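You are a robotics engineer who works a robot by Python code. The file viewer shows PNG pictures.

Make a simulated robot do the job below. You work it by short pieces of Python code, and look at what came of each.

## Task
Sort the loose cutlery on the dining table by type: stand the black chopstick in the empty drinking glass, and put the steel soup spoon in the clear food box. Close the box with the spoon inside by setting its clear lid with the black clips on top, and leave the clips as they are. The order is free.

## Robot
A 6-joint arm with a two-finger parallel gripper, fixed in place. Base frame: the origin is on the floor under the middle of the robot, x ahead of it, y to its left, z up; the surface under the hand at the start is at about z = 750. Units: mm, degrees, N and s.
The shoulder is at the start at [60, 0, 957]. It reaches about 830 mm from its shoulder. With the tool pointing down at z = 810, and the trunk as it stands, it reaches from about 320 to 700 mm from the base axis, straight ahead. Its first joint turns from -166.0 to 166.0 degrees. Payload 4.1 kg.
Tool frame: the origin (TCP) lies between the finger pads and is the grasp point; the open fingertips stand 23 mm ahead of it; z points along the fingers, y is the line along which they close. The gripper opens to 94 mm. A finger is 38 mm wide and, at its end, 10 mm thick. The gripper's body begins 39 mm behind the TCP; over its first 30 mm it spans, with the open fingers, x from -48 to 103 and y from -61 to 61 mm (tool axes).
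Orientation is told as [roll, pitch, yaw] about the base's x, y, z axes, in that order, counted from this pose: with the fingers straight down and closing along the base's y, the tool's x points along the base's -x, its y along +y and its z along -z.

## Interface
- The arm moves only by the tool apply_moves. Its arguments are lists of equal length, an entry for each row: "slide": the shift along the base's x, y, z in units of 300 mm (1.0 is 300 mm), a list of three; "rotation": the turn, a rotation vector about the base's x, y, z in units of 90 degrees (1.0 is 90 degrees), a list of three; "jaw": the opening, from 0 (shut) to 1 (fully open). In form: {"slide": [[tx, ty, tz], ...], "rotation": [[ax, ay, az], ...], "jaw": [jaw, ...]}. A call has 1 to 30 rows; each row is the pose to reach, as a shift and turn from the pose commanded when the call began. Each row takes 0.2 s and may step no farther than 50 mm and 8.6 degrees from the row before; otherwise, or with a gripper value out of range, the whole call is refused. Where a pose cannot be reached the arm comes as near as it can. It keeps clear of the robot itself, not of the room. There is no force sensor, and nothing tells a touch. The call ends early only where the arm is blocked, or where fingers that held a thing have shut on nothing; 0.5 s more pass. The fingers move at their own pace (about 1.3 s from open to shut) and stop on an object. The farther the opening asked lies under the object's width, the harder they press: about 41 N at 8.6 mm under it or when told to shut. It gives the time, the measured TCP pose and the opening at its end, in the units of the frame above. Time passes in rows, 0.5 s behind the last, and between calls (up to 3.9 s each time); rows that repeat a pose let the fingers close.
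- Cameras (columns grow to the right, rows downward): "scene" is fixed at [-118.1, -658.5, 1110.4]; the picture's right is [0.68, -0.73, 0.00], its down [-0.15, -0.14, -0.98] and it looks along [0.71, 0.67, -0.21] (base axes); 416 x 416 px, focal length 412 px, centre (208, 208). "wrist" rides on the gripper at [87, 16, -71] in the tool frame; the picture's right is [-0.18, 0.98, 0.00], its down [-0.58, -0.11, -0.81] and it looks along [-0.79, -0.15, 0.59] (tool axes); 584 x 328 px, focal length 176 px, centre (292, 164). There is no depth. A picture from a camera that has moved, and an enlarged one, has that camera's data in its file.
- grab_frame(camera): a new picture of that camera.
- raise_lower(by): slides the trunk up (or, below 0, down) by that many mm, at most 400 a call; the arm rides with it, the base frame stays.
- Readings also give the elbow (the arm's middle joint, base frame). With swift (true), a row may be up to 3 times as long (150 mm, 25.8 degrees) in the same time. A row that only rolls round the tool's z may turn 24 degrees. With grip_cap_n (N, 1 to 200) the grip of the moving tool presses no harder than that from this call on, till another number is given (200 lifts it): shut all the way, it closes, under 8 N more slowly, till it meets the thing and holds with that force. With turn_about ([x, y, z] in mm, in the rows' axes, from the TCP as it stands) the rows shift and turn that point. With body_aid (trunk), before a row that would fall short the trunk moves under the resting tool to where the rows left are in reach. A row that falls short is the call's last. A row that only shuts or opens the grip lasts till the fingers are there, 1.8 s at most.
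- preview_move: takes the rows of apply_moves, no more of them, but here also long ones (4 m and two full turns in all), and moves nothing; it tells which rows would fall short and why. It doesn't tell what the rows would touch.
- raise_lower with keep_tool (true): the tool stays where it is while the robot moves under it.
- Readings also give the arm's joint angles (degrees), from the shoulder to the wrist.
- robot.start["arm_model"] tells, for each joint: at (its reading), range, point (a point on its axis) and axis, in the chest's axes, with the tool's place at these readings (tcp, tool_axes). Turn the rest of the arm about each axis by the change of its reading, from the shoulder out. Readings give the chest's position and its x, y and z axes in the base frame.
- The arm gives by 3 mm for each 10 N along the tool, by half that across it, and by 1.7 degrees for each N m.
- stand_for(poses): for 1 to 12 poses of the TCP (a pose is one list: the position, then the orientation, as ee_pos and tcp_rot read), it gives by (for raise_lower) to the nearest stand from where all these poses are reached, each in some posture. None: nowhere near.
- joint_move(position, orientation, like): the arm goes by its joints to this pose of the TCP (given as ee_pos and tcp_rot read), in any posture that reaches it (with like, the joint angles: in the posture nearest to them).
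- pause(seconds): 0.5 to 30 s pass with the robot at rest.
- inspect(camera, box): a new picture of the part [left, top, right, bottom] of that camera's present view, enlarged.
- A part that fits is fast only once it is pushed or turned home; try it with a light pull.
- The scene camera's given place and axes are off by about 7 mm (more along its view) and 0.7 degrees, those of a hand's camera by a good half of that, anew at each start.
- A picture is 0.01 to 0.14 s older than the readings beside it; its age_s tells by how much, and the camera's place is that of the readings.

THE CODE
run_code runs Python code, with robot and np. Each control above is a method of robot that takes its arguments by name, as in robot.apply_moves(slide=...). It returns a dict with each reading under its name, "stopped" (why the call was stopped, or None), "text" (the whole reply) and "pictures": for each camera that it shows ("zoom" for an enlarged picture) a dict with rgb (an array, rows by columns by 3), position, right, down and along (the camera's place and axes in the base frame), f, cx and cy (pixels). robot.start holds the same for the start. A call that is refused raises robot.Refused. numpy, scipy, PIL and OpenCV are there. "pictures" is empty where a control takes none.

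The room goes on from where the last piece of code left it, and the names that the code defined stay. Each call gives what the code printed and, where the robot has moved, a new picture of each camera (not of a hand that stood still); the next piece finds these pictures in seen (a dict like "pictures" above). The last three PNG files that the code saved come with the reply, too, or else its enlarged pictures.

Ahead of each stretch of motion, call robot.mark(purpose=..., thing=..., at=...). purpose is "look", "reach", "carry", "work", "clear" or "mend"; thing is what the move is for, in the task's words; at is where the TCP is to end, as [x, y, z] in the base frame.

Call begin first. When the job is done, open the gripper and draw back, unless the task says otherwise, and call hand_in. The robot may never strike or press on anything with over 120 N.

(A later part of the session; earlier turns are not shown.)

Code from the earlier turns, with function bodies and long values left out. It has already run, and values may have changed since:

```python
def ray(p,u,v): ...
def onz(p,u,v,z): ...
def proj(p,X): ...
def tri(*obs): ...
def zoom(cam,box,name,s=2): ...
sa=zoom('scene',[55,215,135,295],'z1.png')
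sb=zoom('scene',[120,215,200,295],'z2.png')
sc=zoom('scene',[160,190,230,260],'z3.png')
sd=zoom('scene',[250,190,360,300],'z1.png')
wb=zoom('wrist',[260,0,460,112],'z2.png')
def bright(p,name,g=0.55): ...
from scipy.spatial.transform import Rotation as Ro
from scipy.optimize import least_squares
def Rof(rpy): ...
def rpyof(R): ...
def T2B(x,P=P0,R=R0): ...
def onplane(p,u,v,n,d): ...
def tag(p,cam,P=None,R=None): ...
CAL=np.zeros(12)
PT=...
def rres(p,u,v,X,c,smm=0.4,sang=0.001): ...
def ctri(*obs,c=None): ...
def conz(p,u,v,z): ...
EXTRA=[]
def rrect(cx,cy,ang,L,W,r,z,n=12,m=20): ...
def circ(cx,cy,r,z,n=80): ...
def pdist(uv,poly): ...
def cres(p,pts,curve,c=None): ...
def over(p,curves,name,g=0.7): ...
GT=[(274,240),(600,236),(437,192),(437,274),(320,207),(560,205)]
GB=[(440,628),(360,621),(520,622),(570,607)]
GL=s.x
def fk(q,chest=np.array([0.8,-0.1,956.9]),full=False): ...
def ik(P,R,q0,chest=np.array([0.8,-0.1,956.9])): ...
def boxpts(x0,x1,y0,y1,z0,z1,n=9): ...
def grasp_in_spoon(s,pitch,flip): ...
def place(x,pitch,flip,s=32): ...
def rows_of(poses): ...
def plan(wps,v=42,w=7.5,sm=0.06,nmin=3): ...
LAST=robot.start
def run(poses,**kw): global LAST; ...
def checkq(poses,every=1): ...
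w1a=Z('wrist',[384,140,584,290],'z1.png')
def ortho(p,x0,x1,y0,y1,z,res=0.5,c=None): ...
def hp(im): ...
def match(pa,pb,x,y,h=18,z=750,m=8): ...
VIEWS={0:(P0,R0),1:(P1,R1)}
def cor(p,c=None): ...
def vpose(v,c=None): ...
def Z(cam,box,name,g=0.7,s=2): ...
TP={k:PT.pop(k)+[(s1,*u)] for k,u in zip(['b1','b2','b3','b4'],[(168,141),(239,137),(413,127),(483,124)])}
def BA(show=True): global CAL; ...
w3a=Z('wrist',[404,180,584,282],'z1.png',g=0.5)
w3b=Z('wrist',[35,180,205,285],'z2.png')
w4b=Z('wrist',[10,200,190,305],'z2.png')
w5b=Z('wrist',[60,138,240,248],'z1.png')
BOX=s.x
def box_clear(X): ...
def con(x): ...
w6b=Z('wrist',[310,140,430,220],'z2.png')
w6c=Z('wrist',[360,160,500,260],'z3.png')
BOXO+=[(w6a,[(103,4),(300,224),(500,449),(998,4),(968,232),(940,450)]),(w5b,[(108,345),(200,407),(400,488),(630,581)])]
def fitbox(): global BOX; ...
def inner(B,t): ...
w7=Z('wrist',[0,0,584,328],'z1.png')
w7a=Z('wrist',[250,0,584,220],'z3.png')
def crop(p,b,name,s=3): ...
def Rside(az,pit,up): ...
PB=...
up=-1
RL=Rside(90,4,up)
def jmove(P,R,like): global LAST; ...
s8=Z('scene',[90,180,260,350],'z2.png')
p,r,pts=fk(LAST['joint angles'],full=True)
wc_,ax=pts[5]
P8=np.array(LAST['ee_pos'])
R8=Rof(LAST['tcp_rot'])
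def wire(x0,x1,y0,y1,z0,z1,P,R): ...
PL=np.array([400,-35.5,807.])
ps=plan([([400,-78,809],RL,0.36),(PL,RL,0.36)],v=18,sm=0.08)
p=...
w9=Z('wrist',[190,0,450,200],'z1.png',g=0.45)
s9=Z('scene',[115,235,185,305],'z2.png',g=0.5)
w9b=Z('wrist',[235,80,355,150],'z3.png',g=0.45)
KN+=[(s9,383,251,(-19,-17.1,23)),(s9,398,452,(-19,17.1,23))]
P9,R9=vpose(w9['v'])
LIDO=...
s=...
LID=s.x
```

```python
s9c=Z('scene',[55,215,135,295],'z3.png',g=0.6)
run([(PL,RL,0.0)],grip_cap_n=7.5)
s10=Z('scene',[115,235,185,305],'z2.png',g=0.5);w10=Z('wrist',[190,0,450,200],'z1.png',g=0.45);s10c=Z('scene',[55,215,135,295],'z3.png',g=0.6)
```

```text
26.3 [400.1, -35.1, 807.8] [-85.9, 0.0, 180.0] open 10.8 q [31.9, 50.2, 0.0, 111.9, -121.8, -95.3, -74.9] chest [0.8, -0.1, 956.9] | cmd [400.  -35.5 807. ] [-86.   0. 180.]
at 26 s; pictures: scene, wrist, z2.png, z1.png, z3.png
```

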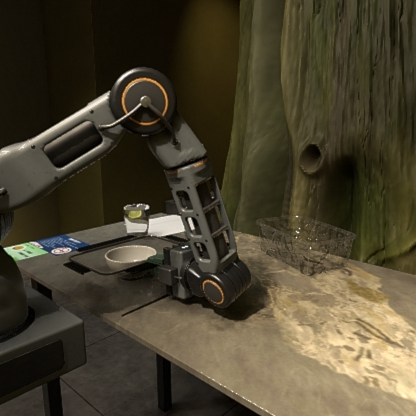

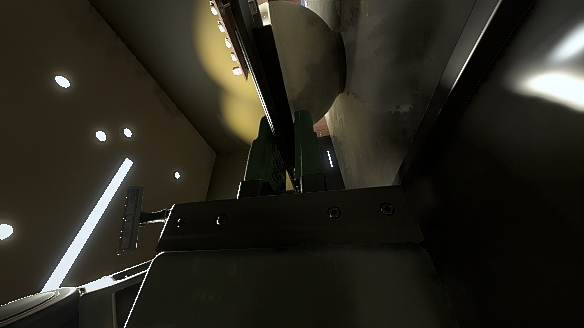

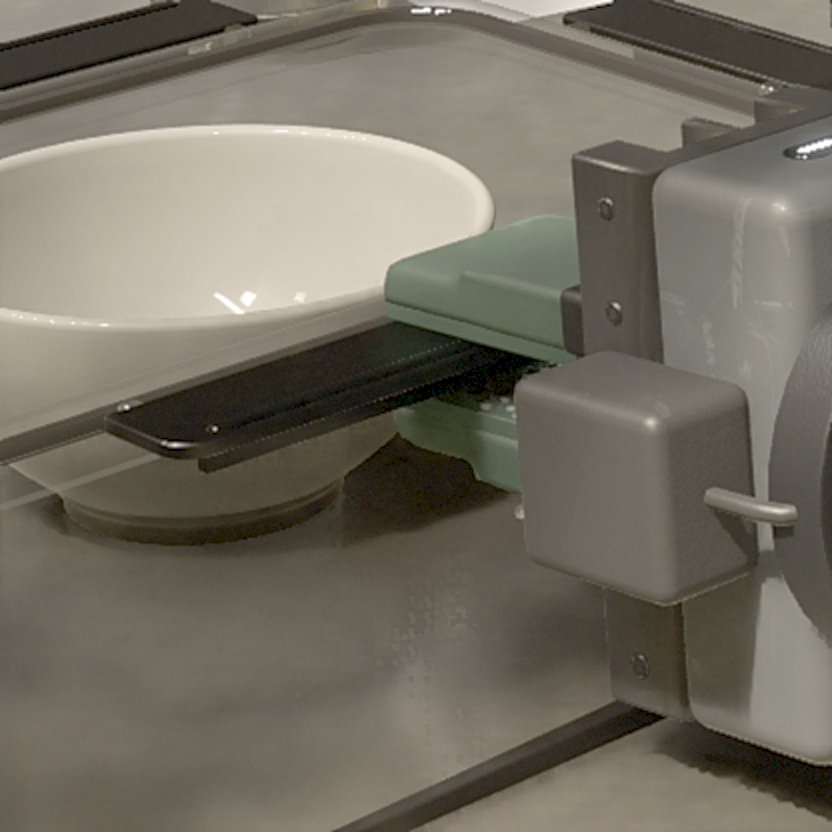

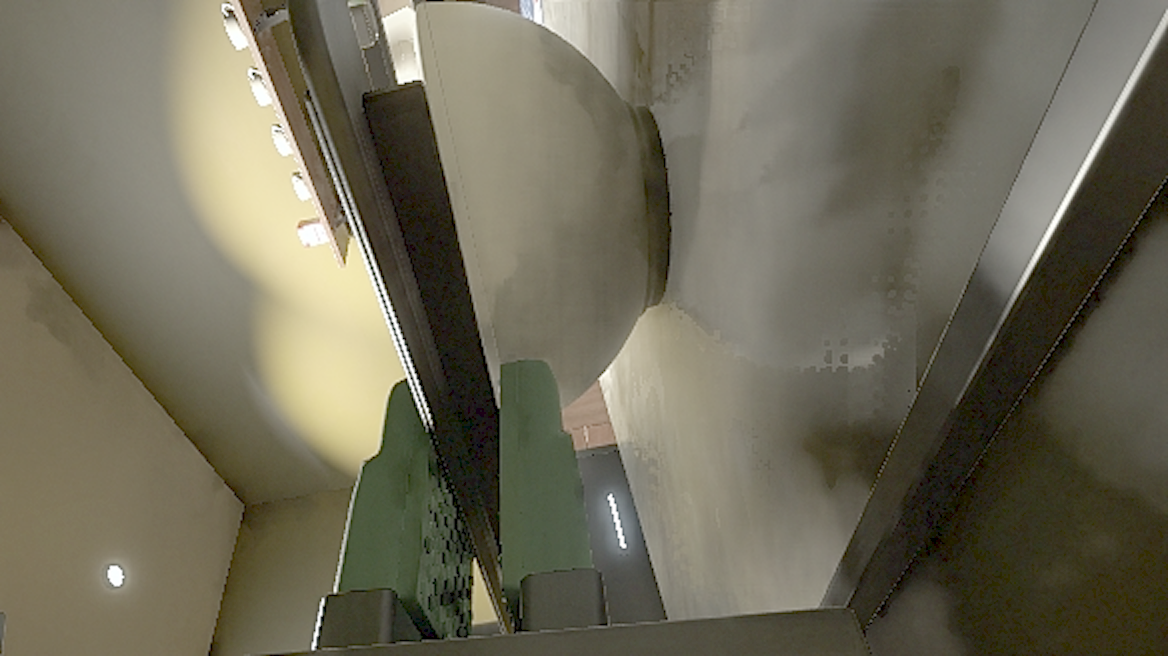

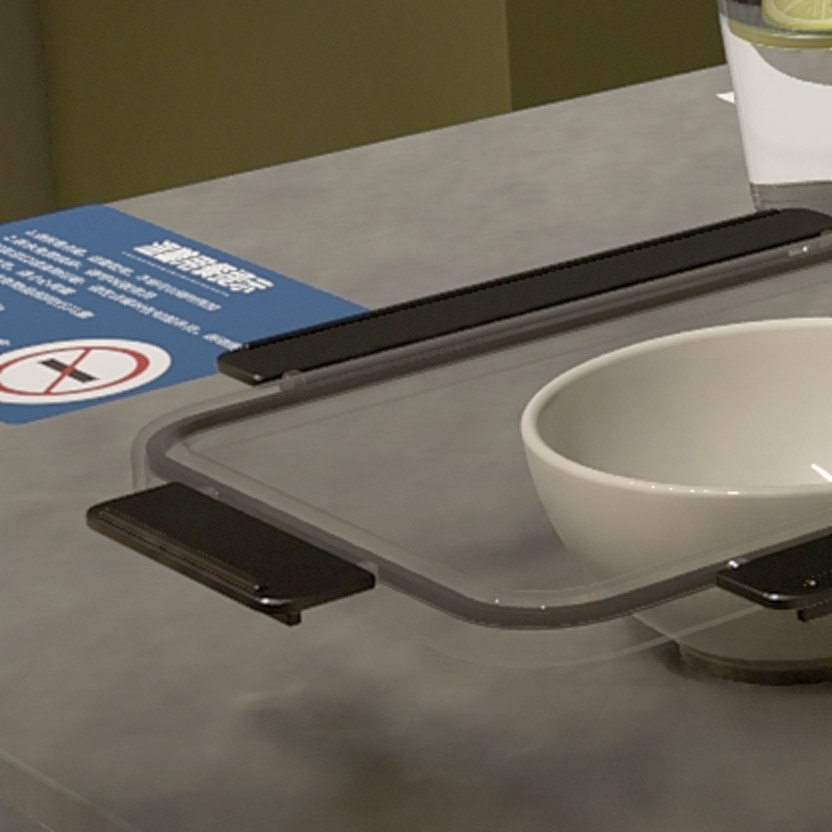

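```python
robot.mark(purpose='carry',thing='clear lid with the black clips',at=PB.tolist())
run([(PL+[0,0,h],RL,0) for h in (0.3,1.5,5,11,18,23,25)],grip_cap_n=35)
s11=Z('scene',[55,190,200,335],'z2.png',g=0.6);w11=Z('wrist',[190,0,450,200],'z1.png',g=0.45);s11c=Z('scene',[55,215,135,295],'z3.png',g=0.6)
```

```text
28.2 [399.9, -36.5, 832.9] [-85.8, -0.1, 179.9] open 10.5 q [32.0, 45.9, 0.0, 113.6, -121.6, -96.7, -72.6] chest [0.8, -0.1, 956.9] | cmd [400.  -35.5 832. ] [-86.   0. 180.]
at 28 s; pictures: scene, wrist, z2.png, z1.png, z3.png
```

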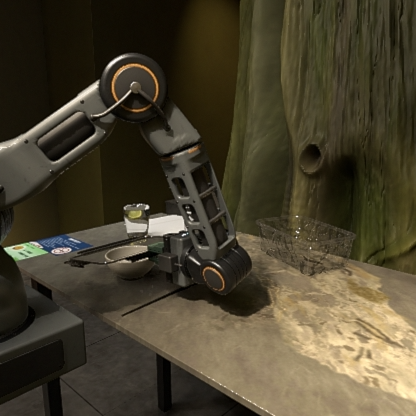

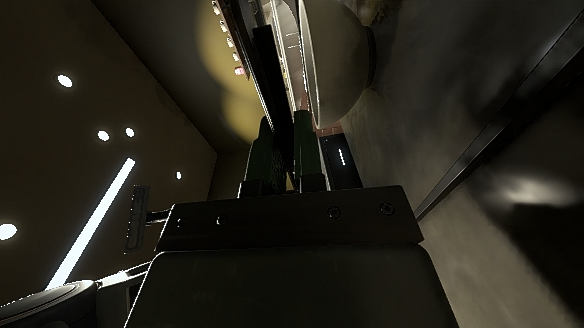

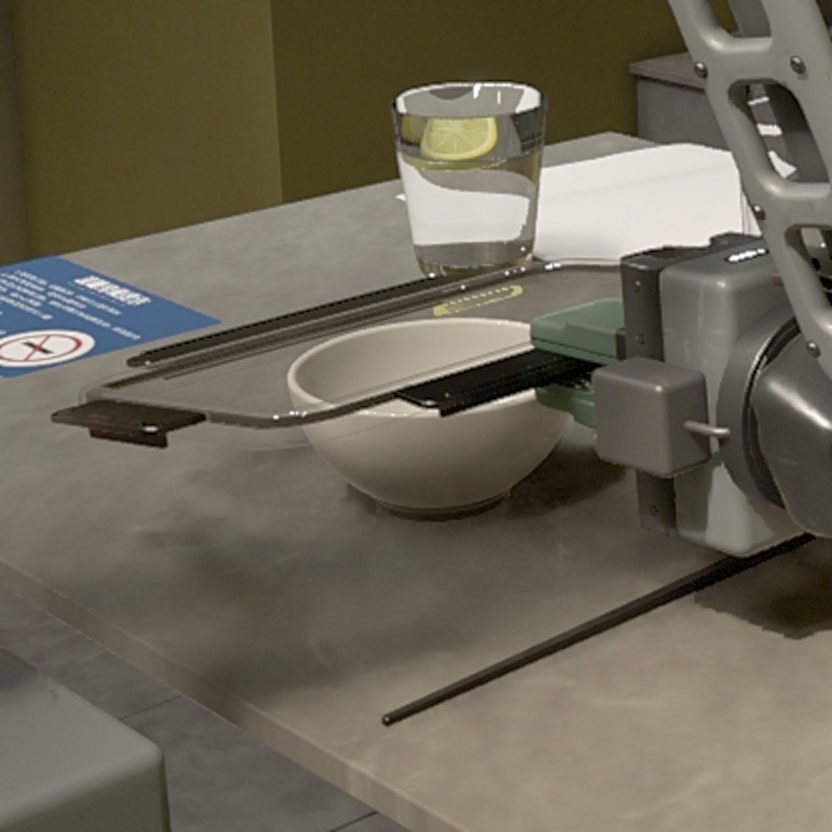

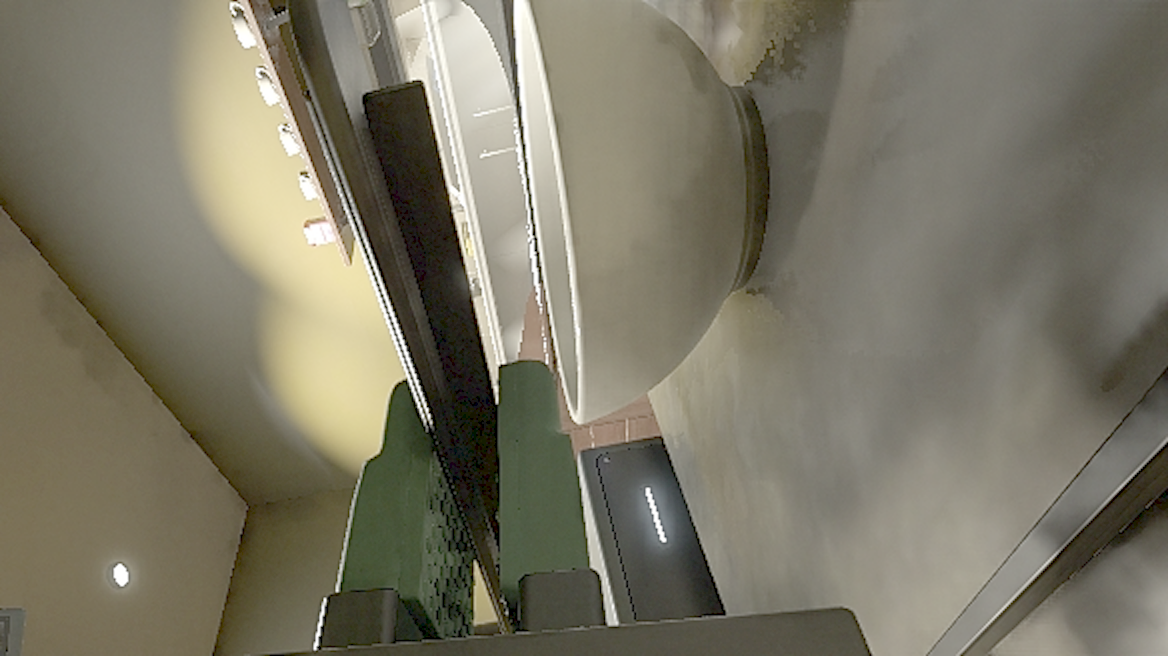

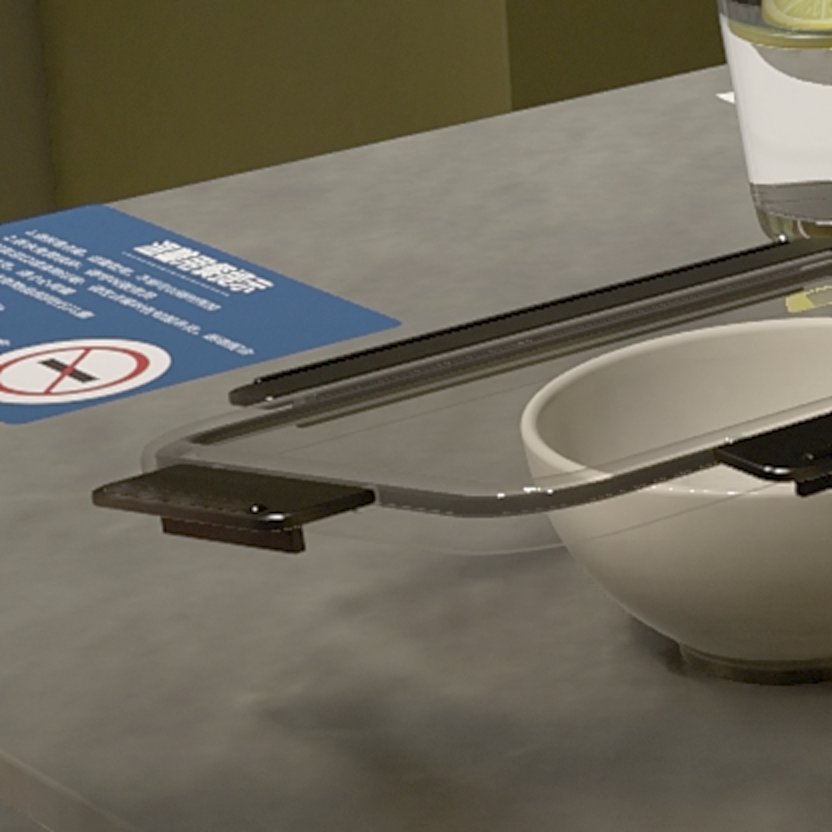

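```python
LC=np.array([399.8,68.5,810.3])
LM={'ridgeL':conz(s10c,247,346,811.6),'ridgeN':conz(s10c,259,587,811.6),'cN1':conz(s10c,372,572,810.3),'cN2':conz(s10c,174,482,810.3),'hookN':conz(s10c,290,626,800.6),'cLA':conz(s10c,255,378,810.3)}
print(LM)
def lidfit(obs,x0,prior=None):
    def f(x):
        R=Ro.from_euler('xyz',x[3:],degrees=True).as_matrix();r=[]
        for k,p,u,v in obs: r.append(rres(p,u,v,x[:3]+R@(LM[k]-LC),CAL,1,0))
        if prior: r.append(prior(x,R))
        return np.concatenate(r)
    s=least_squares(f,x0);return s.x,np.linalg.norm(s.fun[:3*len(obs)].reshape(-1,3),axis=1)
HL=np.array([[330,-13.2,809],[470,-13.2,809.]]);HT=(HL-P9)@R9;HT[:,1]-=0.3
def hinge_prior(P,Rt,w=1): return lambda x,R: w*((HL-LC)@R.T+x[:3]-(HT@Rt.T+P)).ravel()
print(lidfit([('ridgeL',s11c,256,382),('ridgeN',s11c,255,509),('cN1',s11c,372,490),('cN2',s11c,182,464),('hookN',s11c,293,552),('cLA',s11c,269,398)],[400,68,820,-10,0,0],hinge_prior(*VIEWS[s11['v']])))
RL2=Rside(90,2,up)
run(plan([(PL+[0,0,38],RL2,0)],v=6,w=1))
w12=Z('wrist',[190,0,450,200],'z1.png',g=0.45);s12=Z('scene',[115,225,185,295],'z2.png',g=0.5);s12c=Z('scene',[55,215,135,295],'z3.png',g=0.6)
```

```text
{'ridgeL': array([328.5, 171.3, 811.6]), 'ridgeN': array([255.9,  39.8, 811.6]), 'cN1': array([276.2,  34. , 810.3]), 'cN2': array([275.5, 107.1, 810.3]), 'hookN': array([263.4,  43.2, 800.6]), 'cLA': array([320.3, 153.8, 810.3])}
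(array([399.7,  66. , 821.3, -10.2,   0. ,  -0.1]), array([0.7, 0.3, 0.4, 0.5, 0.1, 0.7]))
29.4 [401.4, -36.6, 844.9] [-87.9, -0.2, 180.1] open 10.5 q [32.1, 45.0, 0.0, 114.0, -120.9, -99.0, -71.8] chest [0.8, -0.1, 956.9] | cmd [400.  -35.5 845. ] [-88.   0. 180.]
at 29 s; pictures: scene, wrist, z1.png, z2.png, z3.png
```

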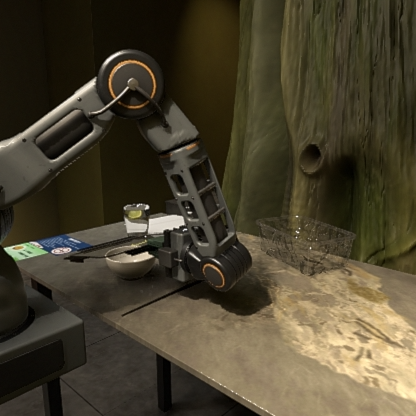

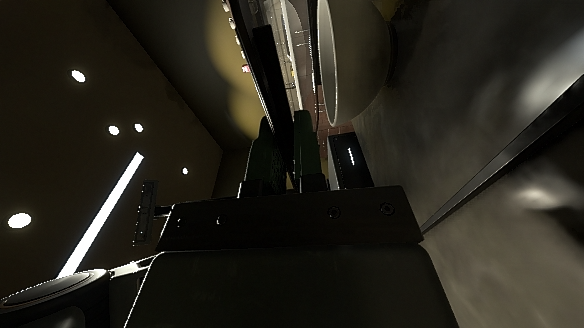

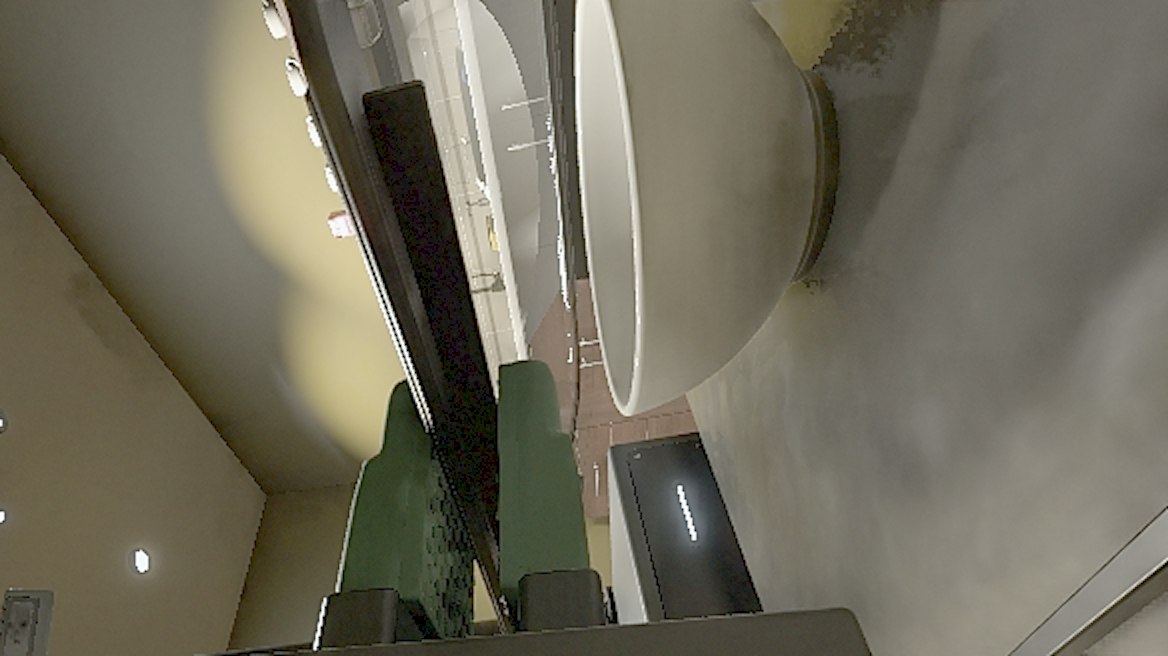

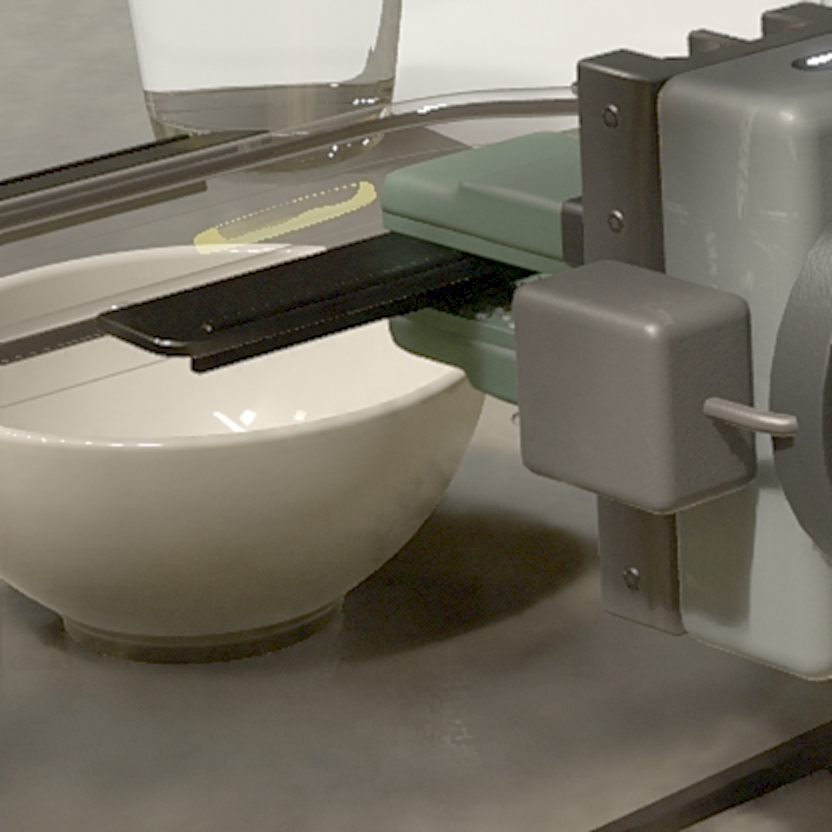

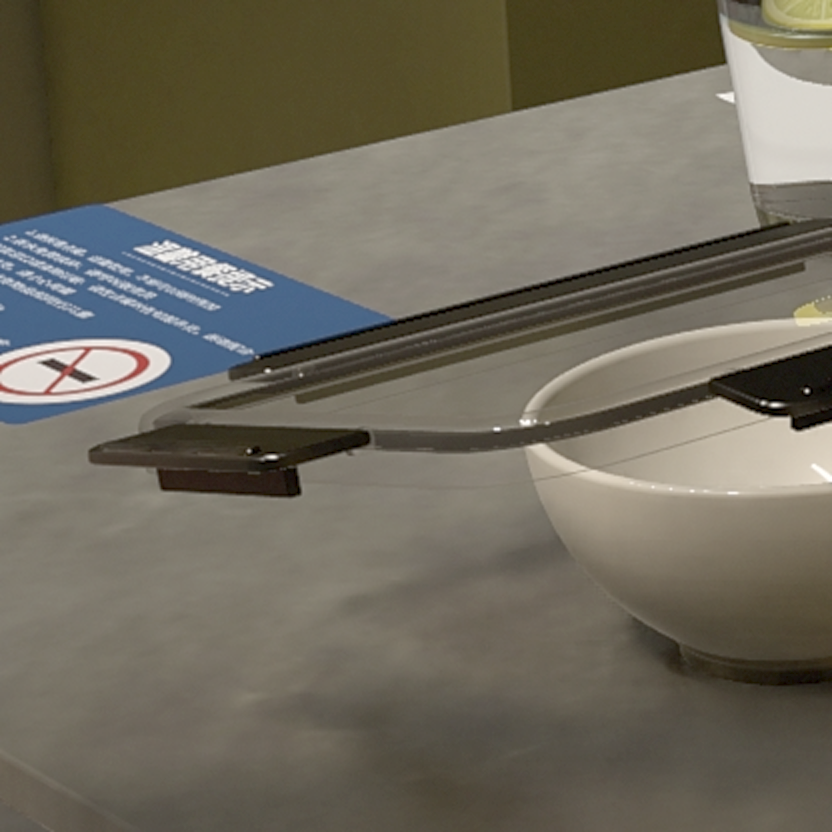

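```python
x12,e=lidfit([('ridgeL',s12c,255,357),('ridgeN',s12c,252,449),('cN1',s12c,368,431),('cN2',s12c,180,424),('hookN',s12c,290,497)],[400,68,820,-10,0,0],hinge_prior(*VIEWS[s12['v']]));print(x12,e)
P12,R12=VIEWS[s12['v']]
Rl=Ro.from_euler('xyz',x12[3:],degrees=True).as_matrix()
LPTS=np.vstack([rrect(0,0,0,242,161,28,-11.8),[(x,y,z) for x in(-80,0,80) for y,z in((106.5,0),(96,-10))],[(x,y,z) for y in(-37,37) for x,z in((146,0),(136,-10),(-146,0),(-136,-10))]])
LT=(LPTS@Rl.T+x12[:3]-P12)@R12
print('lemon glass',conz(sb,190,226,750),ctri((s11,468,100),(w6c,803,582)))
GB2=[(215,110),(260,89),(320,80),(380,87),(440,107)]
s=least_squares(lambda x:np.r_[cres(sc,GT[:3]+GT[4:],circ(x[0],x[1],x[2],x[3])),cres(sc,GB,circ(x[0],x[1],x[4],750.5)),cres(w6c,GB2,circ(x[0],x[1],x[4],750.5))],GL);GL=s.x;print(GL,s.fun)
fitbox()
s12d=Z('scene',[55,215,135,295],'z3.png',g=0.6)
```

```text
[399.7  65.7 831.  -12.5   0.4   0.2] [0.5 0.5 0.2 0.4 0.6]
lemon glass [601.4 310.6 750. ] (array([594.6, 304. , 842.5]), [0.4734060842554013, 0.4734060842552667])
[703.4 161.4  40.5 841.1  35.3] [ 0.3 -0.3  0.4 -0.3 -0.1  0.1 -0.   0.5  1.  -0.3 -0.1  0.3 -0.6 -0.3]
[ 762.5 -153.9   68.4  235.3  153.2   27.5  833.7] [ 0.4  0.2  0.1 -0.3  0.3  0.1  0.9 -0.5  0.5  0.6 -0.   0.1  1.1  0.4
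 -1.2  0.  -1.2 -0.9 -0.8  0.2  0.8  0.7  0.4  0.   0.5  0.5  0.3  0.3
  0.6 -0.1 -0.2 -0.2 -0.6 -0.6 -0.5 -0.5  0.8]
at 29 s; pictures: z3.png
```

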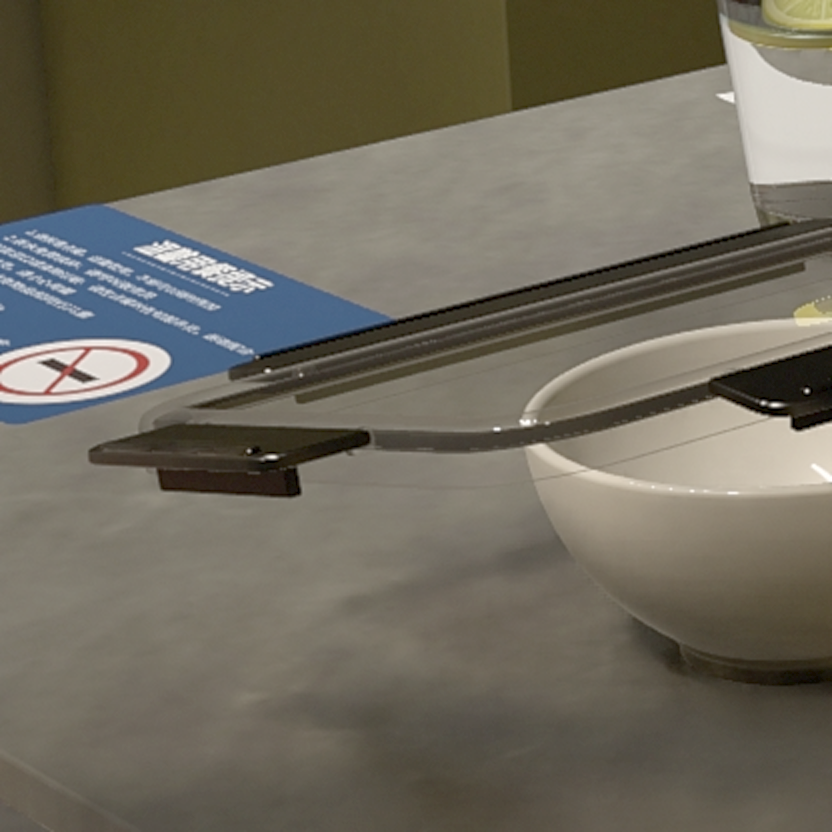

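```python
az=BOX[2]-90;nb=np.array([np.cos(np.radians(az)),np.sin(np.radians(az)),0]);tb=np.cross([0,0,1],nb)
HTm=HT.mean(0);print(HTm)
def at_hinge(dn,dt,dz,pit,daz=0):
    R=Rside(az+daz,pit,up);n=Rside(az+daz,0,up)[:,2]
    H=np.r_[BOX[:2],836.5]-81.7*n+dn*nb+dt*tb+[0,0,dz]
    return H-R@HTm,R
Ph,Rh=at_hinge(1,0,30,-7)
ps=plan([([402,-40,890],Rside(88,-5,up),0),([510,-70,905],Rside(30,-8,up),0),(Ph+[0,0,38]-8*nb,Rside(az,-8,up),0),(Ph,Rh,0)],v=17,w=6,sm=0.05)
print(len(ps))
for p,r,j in ps:
    L=LT@r.T+p;print(p,round(L[:,2].min()),round(box_clear(L)[0].min()),round(np.linalg.norm(L[:,:2]-GL[:2],axis=1).min()))
print(robot.preview_move(**rows_of(ps))['text'])
```

```text
[-0.5 -3.4 21.9]
26
[400.3 -35.9 849.1] 807 194 169
[401.2 -37.2 861.1] 825 192 167
[403.7 -39.2 875.3] 847 189 163
[409.  -41.5 885.4] 863 182 157
[417.5 -44.2 890.8] 871 168 151
[427.8 -47.2 893.4] 875 152 140
[438.8 -50.2 895.1] 878 135 123
[449.8 -53.3 896.6] 880 113 109
[460.9 -56.4 898.2] 883 96 106
[472.  -59.4 899.7] 885 82 115
[483.1 -62.5 901.2] 888 71 105
[494.5 -65.7 902.6] 890 62 101
[506.7 -69.2 903.7] 892 59 81
[520.5 -73.1 904. ] 893 59 75
[535.7 -77.5 903.8] 893 66 83
[551.6 -82.2 903.2] 892 60 85
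[567.8 -86.9 902.5] 891 61 82
[584.  -91.6 901.8] 891 64 95
[600.2 -96.3 901.1] 890 63 117
[ 616.3 -101.   900.3] 889 58 124
[ 632.  -105.6  899. ] 888 55 138
[ 646.  -109.8  895.7] 884 51 156
[ 656.6 -113.   888.1] 876 42 171
[ 663.2 -115.2  875.7] 863 29 179
[ 666.5 -116.4  864.4] 850 18 183
[ 667.5 -116.8  860.5] 846 14 184
every row is in reach
at 29 s; pictures: scene, wrist
```

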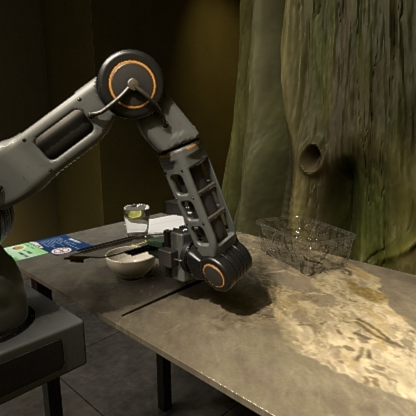

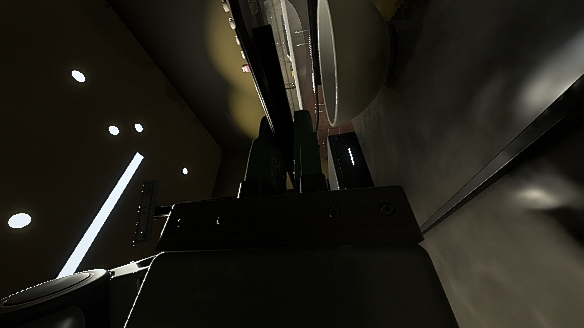

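```python
Ph,Rh=at_hinge(1,0,36,-7)
ps=plan([([402,-40,890],Rside(88,-5,up),0),([510,-70,905],Rside(30,-8,up),0),(Ph+[0,0,32]-8*nb,Rside(az,-8,up),0),(Ph,Rh,0)],v=17,w=6,sm=0.05)
robot.mark(purpose='carry',thing='clear lid with the black clips',at=at_hinge(0,0,0,4)[0].tolist())
run(ps)
w13=Z('wrist',[190,0,450,200],'z1.png',g=0.5);s13=Z('scene',[240,170,370,300],'z2.png',g=0.5);s13c=Z('scene',[298,185,368,255],'z3.png',g=0.5)
```

```text
35.1 [669.4, -118.3, 865.4] [-96.9, -0.3, 68.5] open 10.5 q [6.9, 50.3, 0.0, 102.6, 15.4, -70.8, -96.7] chest [0.8, -0.0, 956.9] | cmd [ 667.5 -116.8  866.5] [-97.    0.   68.4]
at 35 s; pictures: scene, wrist, z1.png, z2.png, z3.png
```

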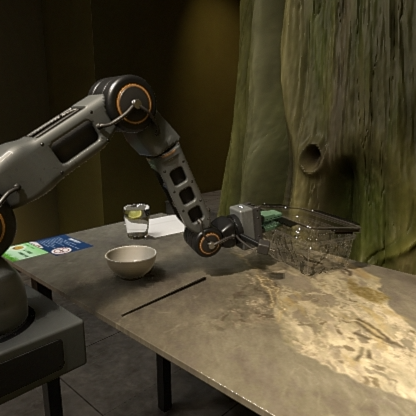

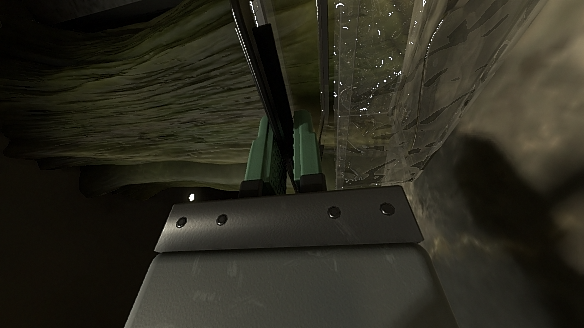

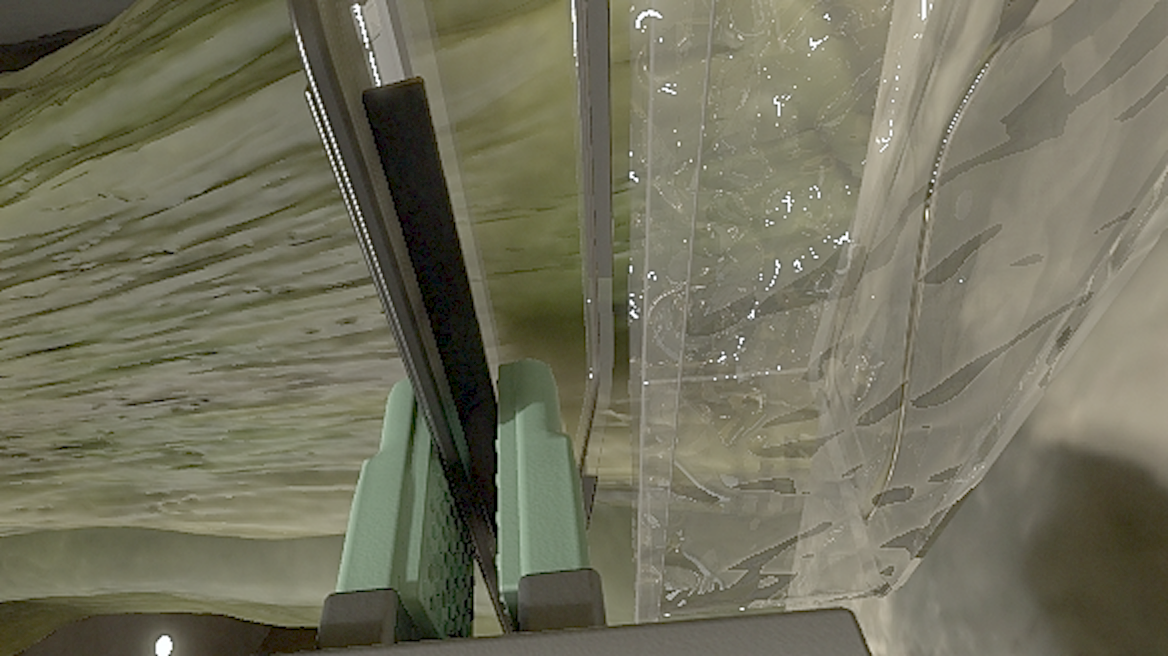

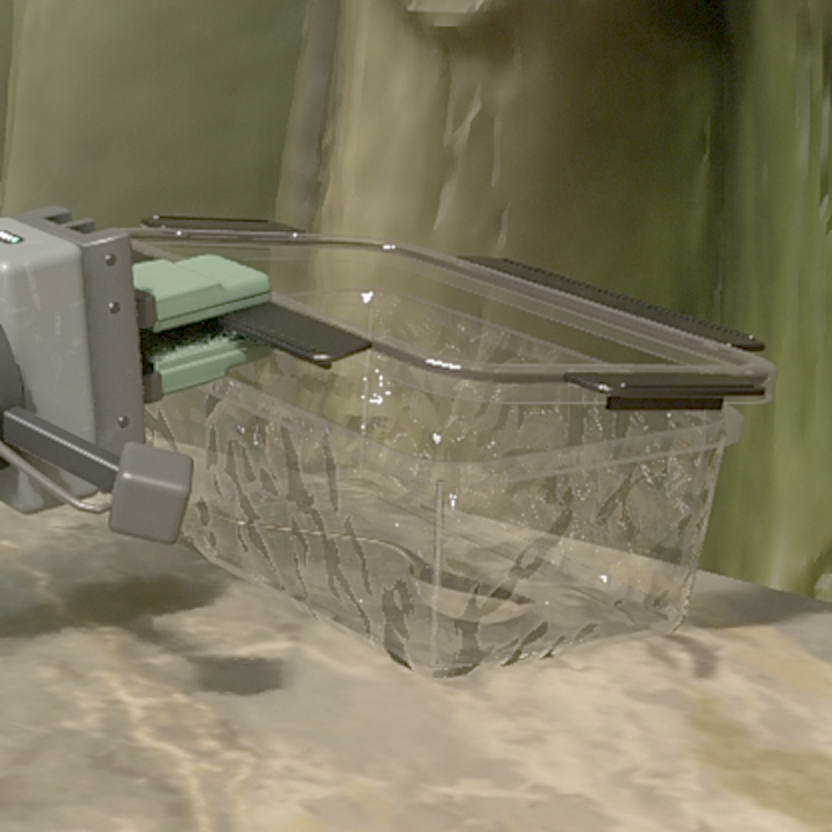

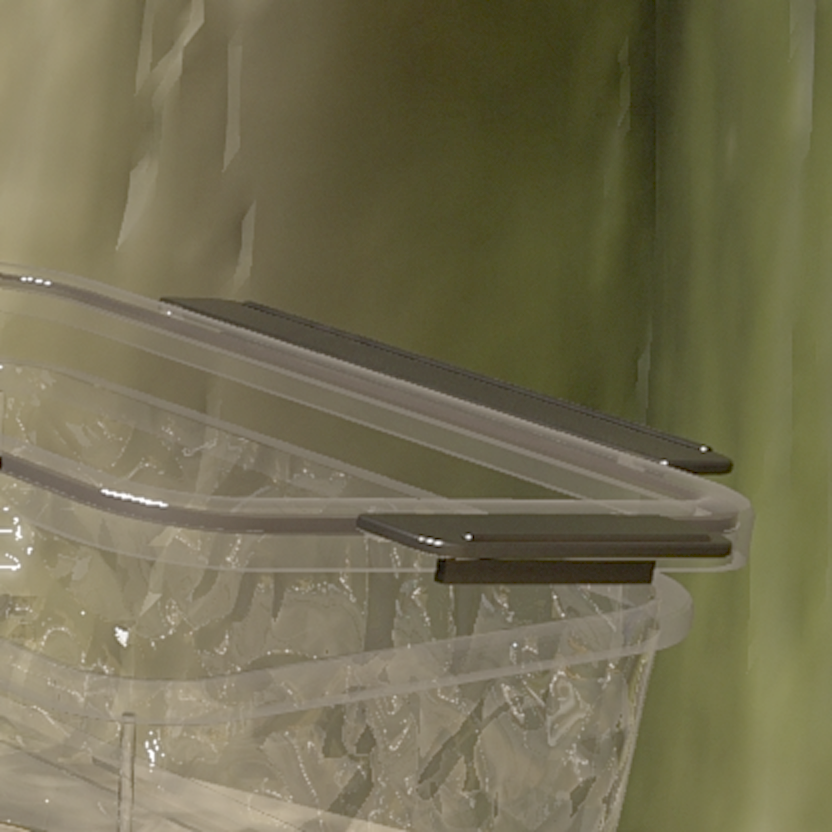

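```python
def L_(x,y,z): 
    k=(x,y,z);LM[k]=LC+np.array(k,float);return k
P13,R13=VIEWS[s13['v']]
obs=[(L_(71.4,102.8,1.3),s13c,703,449),(L_(-71.4,102.8,1.3),s13c,246,304),(L_(143.9,-28.7,1.3),s13c,468,537),(L_(136.4,-25.3,-9.7),s13c,447,583),(L_(136.4,25.3,-9.7),s13c,653,583),(L_(124,-37,0),s13c,358,515),(L_(-79.5,84.3,0),s13c,161,298),(L_(-143.9,-28.7,1.3),s13,155,217)]
x13,e=lidfit(obs,[762,-154,860,-7,0,az-90],hinge_prior(P13,R13));print(np.round(x13,2).tolist(),e)
def rel(x): d=x[:3]-np.r_[BOX[:2],BOX[6]];return np.round([d@nb,d@tb,d[2],x[5]-(az-90)],2).tolist()
print('rel',rel(x13))
def lidcurve(x,L,W,r,z): return rrect(0,0,0,L,W,r,z)@Ro.from_euler('xyz',x[3:],degrees=True).as_matrix().T+x[:3]
for k,u in zip(['b4','b3','b1'],[(111,260),(114,307),(123,422)]):
    rs=[]
    for p,uu,vv in TP[k]:
        o,d=ray(cor(p),uu,vv);P,R=vpose(p['v']);rs.append((R.T@(o-P),R.T@d))
    Ms=[np.eye(3)-np.outer(d,d) for o,d in rs];X=np.linalg.solve(sum(Ms),sum(M@o for M,(o,d) in zip(Ms,rs)))
    print(k,X,proj(cor(s13),P13+R13@X),u)
cv=[rrect(*BOX),lidcurve(x13,242,161,29,-11.8),lidcurve(x13,242,161,29,0)]
over(s13c,cv,'z1.png',0.5);over(w13,cv+[rrect(*BOX[:6],BOX[6]-7)],'z2.png',0.5)
w13b=Z('wrist',[285,110,425,195],'z3.png',g=0.5)
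```

```text
[765.83, -156.73, 863.09, -6.94, 0.18, -111.54] [0.6 0.4 0.3 0.9 0.9 0.6 0.6 0.5]
rel [4.16, -1.44, 29.39, 0.06]
b4 [ 26.4 -39.4 -48. ] [112.7 259.9] (111, 260)
b3 [ 26.3 -21.7 -48.1] [115.9 307.7] (114, 307)
b1 [ 26.   39.2 -48. ] [128.5 467.6] (123, 422)
at 35 s; pictures: z1.png, z2.png, z3.png
```

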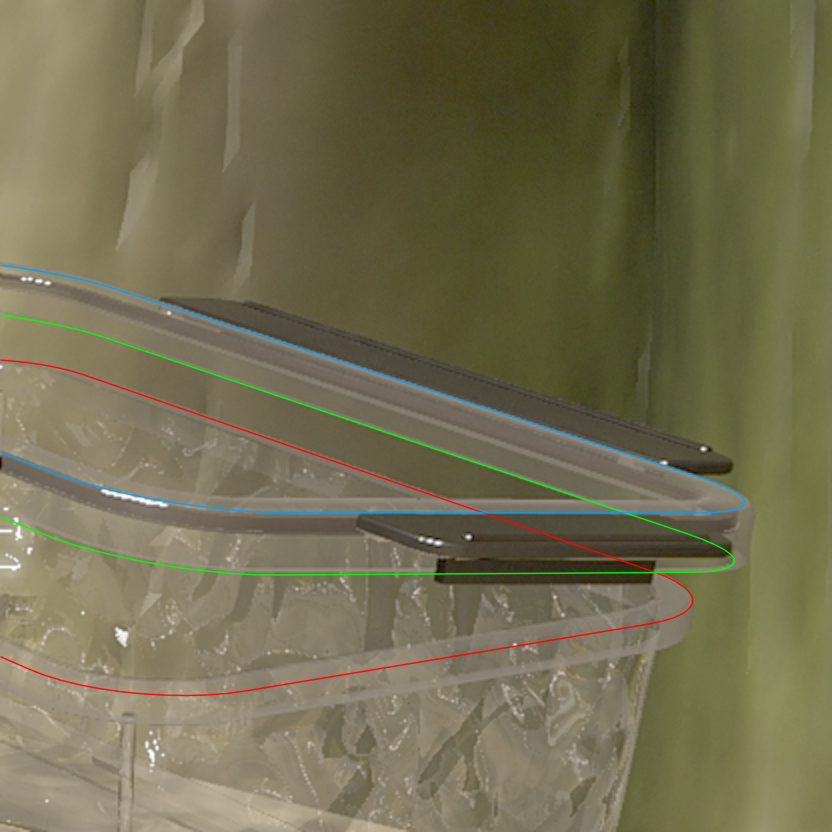

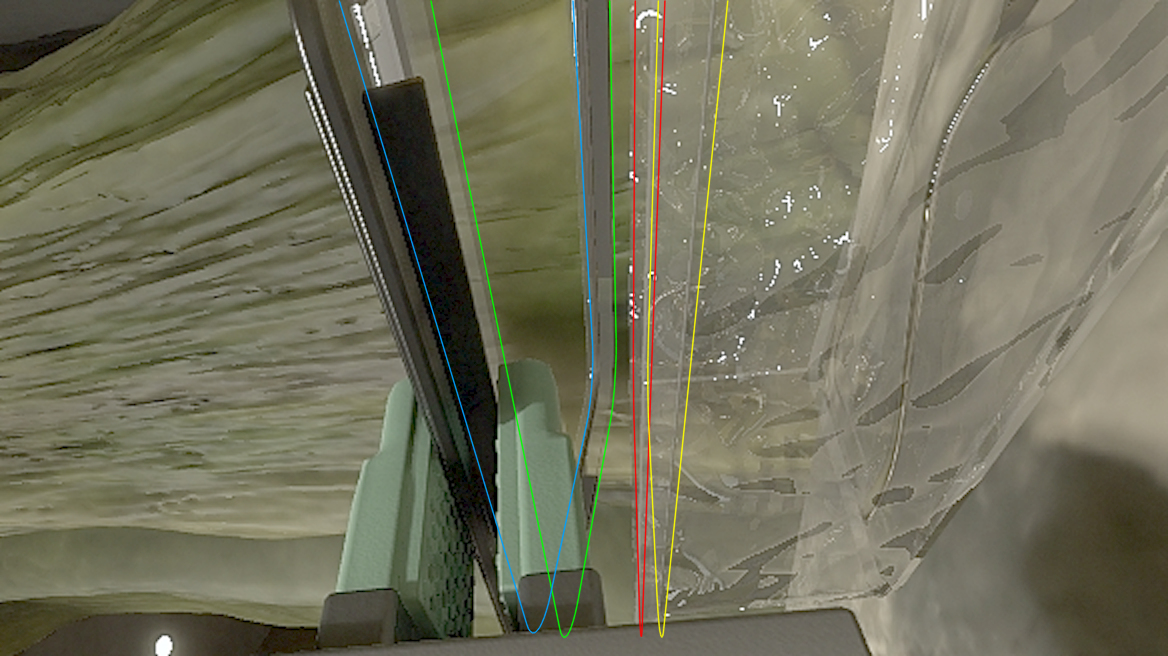

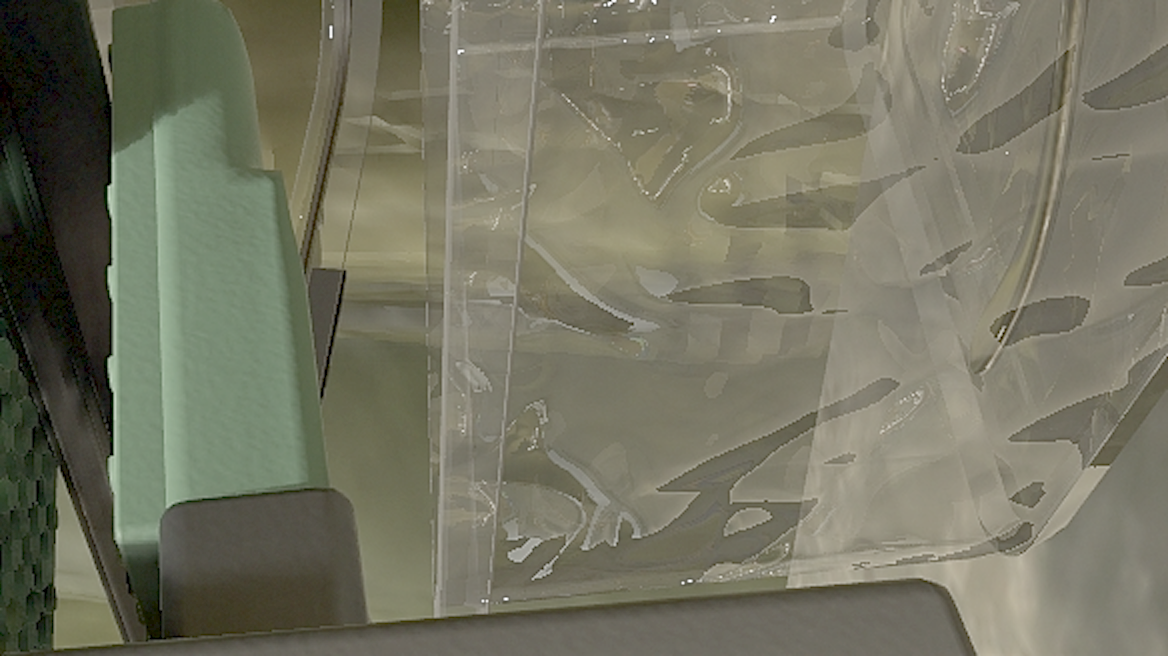

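```python
for k,u in zip(['b4','b3','b2'],[(111,260),(114,307),(123,422)]): TP[k].append((s13,*u))
SEAM={(-1,1):[(sd,444,417),(w3b,657,394),(w4b,658,486),(w5b,614,300),(s13c,128,714)],(1,-1):[(sd,361,212),(w13b,460,50)],(1,1):[(w6b,293,241),(w13b,485,601)]}
for k,o in SEAM.items(): print(k,ctri(*o))
BOXO2=BOXO+[(w6b,[(240,304),(300,296),(360,268),(392,200)]),(w13,[(630,5),(630,350)]),(w13,[(652,60),(647,300)]),(w7a,[(798,3),(660,280),(520,555)]),(w7,[(5,218),(200,314),(370,397)])]
BOXB=[(w13,[(714,5),(692,240),(668,490)]),(w4b,[(200,494),(400,486),(560,479),(700,488),(840,508)]),(w3b,[(250,412),(400,397),(560,381),(700,396),(790,420)]),(s13c,[(300,710),(500,677),(640,654)]),(w5b,[(200,305),(400,283)])]
def boxres(x,c):
    r=[cres(p,u,rrect(*x[:7]),c) for p,u in BOXO2]+[cres(p,u,rrect(*x[:6],x[7]),c) for p,u in BOXB]
    a=np.radians(x[2]);e1=np.array([np.cos(a),np.sin(a),0]);e2=np.array([-np.sin(a),np.cos(a),0])
    for (i,j),o in SEAM.items():
        X=np.r_[x[:2],x[10]]+i*x[8]*e1+j*x[9]*e2
        r+=[rres(*oo,X,c,1,0) for oo in o]
    return np.concatenate(r)/0.5
XB=np.r_[BOX,827,103,62,827]
for it in range(3):
    s=least_squares(lambda x:boxres(x,CAL),XB,loss='soft_l1');XB=s.x;print(np.round(XB,2).tolist(),s.cost)
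    if it<2:
        J=s.jac;Pm=np.eye(len(J))-J@np.linalg.pinv(J)
        EXTRA[:]=[lambda c:Pm@boxres(XB,c)];BA(False)
print(s.fun*0.5)
BOX=XB[:7]
x13,e=lidfit(obs,x13,hinge_prior(*vpose(s13['v'])));print(np.round(x13,2).tolist(),e,'rel',rel(x13))
```

```text
(-1, 1) (array([ 663.4, -227.1,  826.9]), [0.5808787627080965, 0.760516888753603, 0.20385931028386817, 0.8657245101570039, 0.7253494597089762])
(1, -1) (array([857.7, -81.5, 827.9]), [0.3364341191061694, 0.33643411910605403])
(1, 1) (array([743.2, -31.2, 827.5]), [0.20535396900009698, 0.20535396900021305])
[761.82, -153.96, 67.89, 235.41, 153.06, 28.08, 834.25, 827.48, 105.42, 64.04, 827.41] 65.3629006124477
cal [-7.21, -3.74, 0.49, -0.43, 0.68, 0.09, 1.56, 1.43, 0.72, -0.02, -0.06, -0.04, -0.18, -0.01, -0.03, 0.13, 0.05, 0.03, 0.05, -0.75, 0.44, -0.06, 0.01, 0.05, -0.02, 0.51, 0.14, 0.1, -0.05, -0.03, -0.01, -0.47, -0.05, 0.3, 0.09, -0.11, -0.02, 0.01, -0.25, -0.22, -0.09, -0.01, 0.05, 0.26, 0.38, 0.05, 0.04, -0.09, -0.08, -0.86, -0.2, -0.05, -0.02, 0.01, 0.01, 0.48, -0.32, -0.55, -0.02, 0.03, 0.02, 0.0, 0.0, -0.0, 0.0, -0.0, -0.0, 0.39, -0.27, -0.0, -0.0, -0.02, 0.0, -0.0, -0.0, -0.0, 0.0, 0.0, 0.0, 0.0, -0.0, -0.0, -0.0, -0.0, -0.0, -0.0, 0.0, 0.0, 0.0, 0.0, 0.0, -0.07, 0.4, -0.42, 0.03, 0.03, 0.01] cost 50.46902947240323
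[761.95, -153.75, 68.12, 235.46, 153.54, 27.96, 834.14, 827.54, 105.32, 64.33, 827.23] 20.22334896170144
cal [-6.49, -4.08, 0.37, -0.44, 0.67, 0.15, 1.48, 1.32, 0.77, -0.01, -0.07, -0.1, -0.09, -0.07, -0.03, 0.06, 0.05, 0.04, 0.04, -0.74, 0.47, 0.01, 0.01, 0.04, -0.02, 0.56, 0.19, 0.16, -0.04, -0.03, -0.01, -0.32, -0.03, 0.34, 0.08, -0.11, 0.0, 0.02, -0.36, -0.19, -0.08, -0.01, 0.03, 0.29, 0.35, 0.07, 0.04, -0.09, -0.08, -0.8, -0.1, -0.07, -0.02, 0.02, 0.03, 0.57, -0.22, -0.58, -0.02, 0.03, 0.02, 0.0, 0.0, -0.0, -0.0, 0.0, 0.0, 0.41, -0.28, -0.02, -0.0, -0.02, 0.0, -0.0, -0.0, -0.0, 0.0, -0.0, -0.0, -0.0, 0.0, -0.0, -0.0, -0.0, 0.0, -0.0, -0.0, 0.0, 0.0, 0.0, 0.0, -0.06, 0.52, -0.44, 0.04, 0.02, 0.02] cost 50.02612155843812
[762.04, -153.47, 68.21, 235.19, 153.32, 27.74, 834.23, 827.59, 105.08, 64.3, 827.24] 20.70570915569913
[-0.1 -0.2 -0.3 -0.6  0.  -0.2  0.6  0.3  0.3  0.4 -0.4 -0.1  0.5  0.3
 -1.  -0.3 -0.1  0.1  0.   0.8  0.4  0.3 -0.  -0.2  0.1  0.1 -0.1 -0.1
  0.1 -0.2 -0.1  0.2 -0.2  0.1  0.  -0.  -0.  -0.2 -0.4  0.4  0.2  0.1
 -0.2  0.2 -0.2  0.3  0.1 -0.8  1.3  2.9  0.2 -0.2 -0.8  0.4 -0.1  0.3
  0.1 -0.5  0.2 -0.1  0.2  0.2 -0.1 -0.3 -0.2 -0.1 -0.2  0.5 -0.  -0.1
 -0.2  0.1 -0.3  0.2  0.1 -0.3  0.1  0.1  0.4  0.4 -0.1  0.  -0.4  0.1
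 -0.2 -0.1 -0.1  0.2  0.4 -0.7 -0.1 -0.6  0.1 -0.1  0.1]
[765.98, -156.6, 862.94, -6.84, 0.19, -111.58] [0.6 0.5 0.4 1.1 1.  0.8 0.7 0.7] rel [4.82, -1.46, 28.71, 0.02]
at 35 s; pictures: none, as the robot has not moved
```

```python
az=BOX[2]-90;nb=np.array([np.cos(np.radians(az)),np.sin(np.radians(az)),0]);tb=np.cross([0,0,1],nb)
P_,R_=at_hinge(-2,0.5,22.5,-10)
run(plan([(P_,R_,0)],v=6,w=1.5))
w14=Z('wrist',[190,0,450,200],'z1.png',g=0.5);s14=Z('scene',[245,185,325,265],'z2.png',g=0.5);s14c=Z('scene',[298,185,368,255],'z3.png',g=0.5)
```

```text
36.3 [666.2, -113.9, 852.0] [-99.8, 0.1, 68.5] open 10.5 q [6.5, 53.7, 0.0, 101.6, 15.2, -76.1, -96.6] chest [1.0, -0.1, 956.9] | cmd [ 664.9 -114.6  851.9] [-100.     0.    68.2]
at 36 s; pictures: scene, wrist, z1.png, z2.png, z3.png
```

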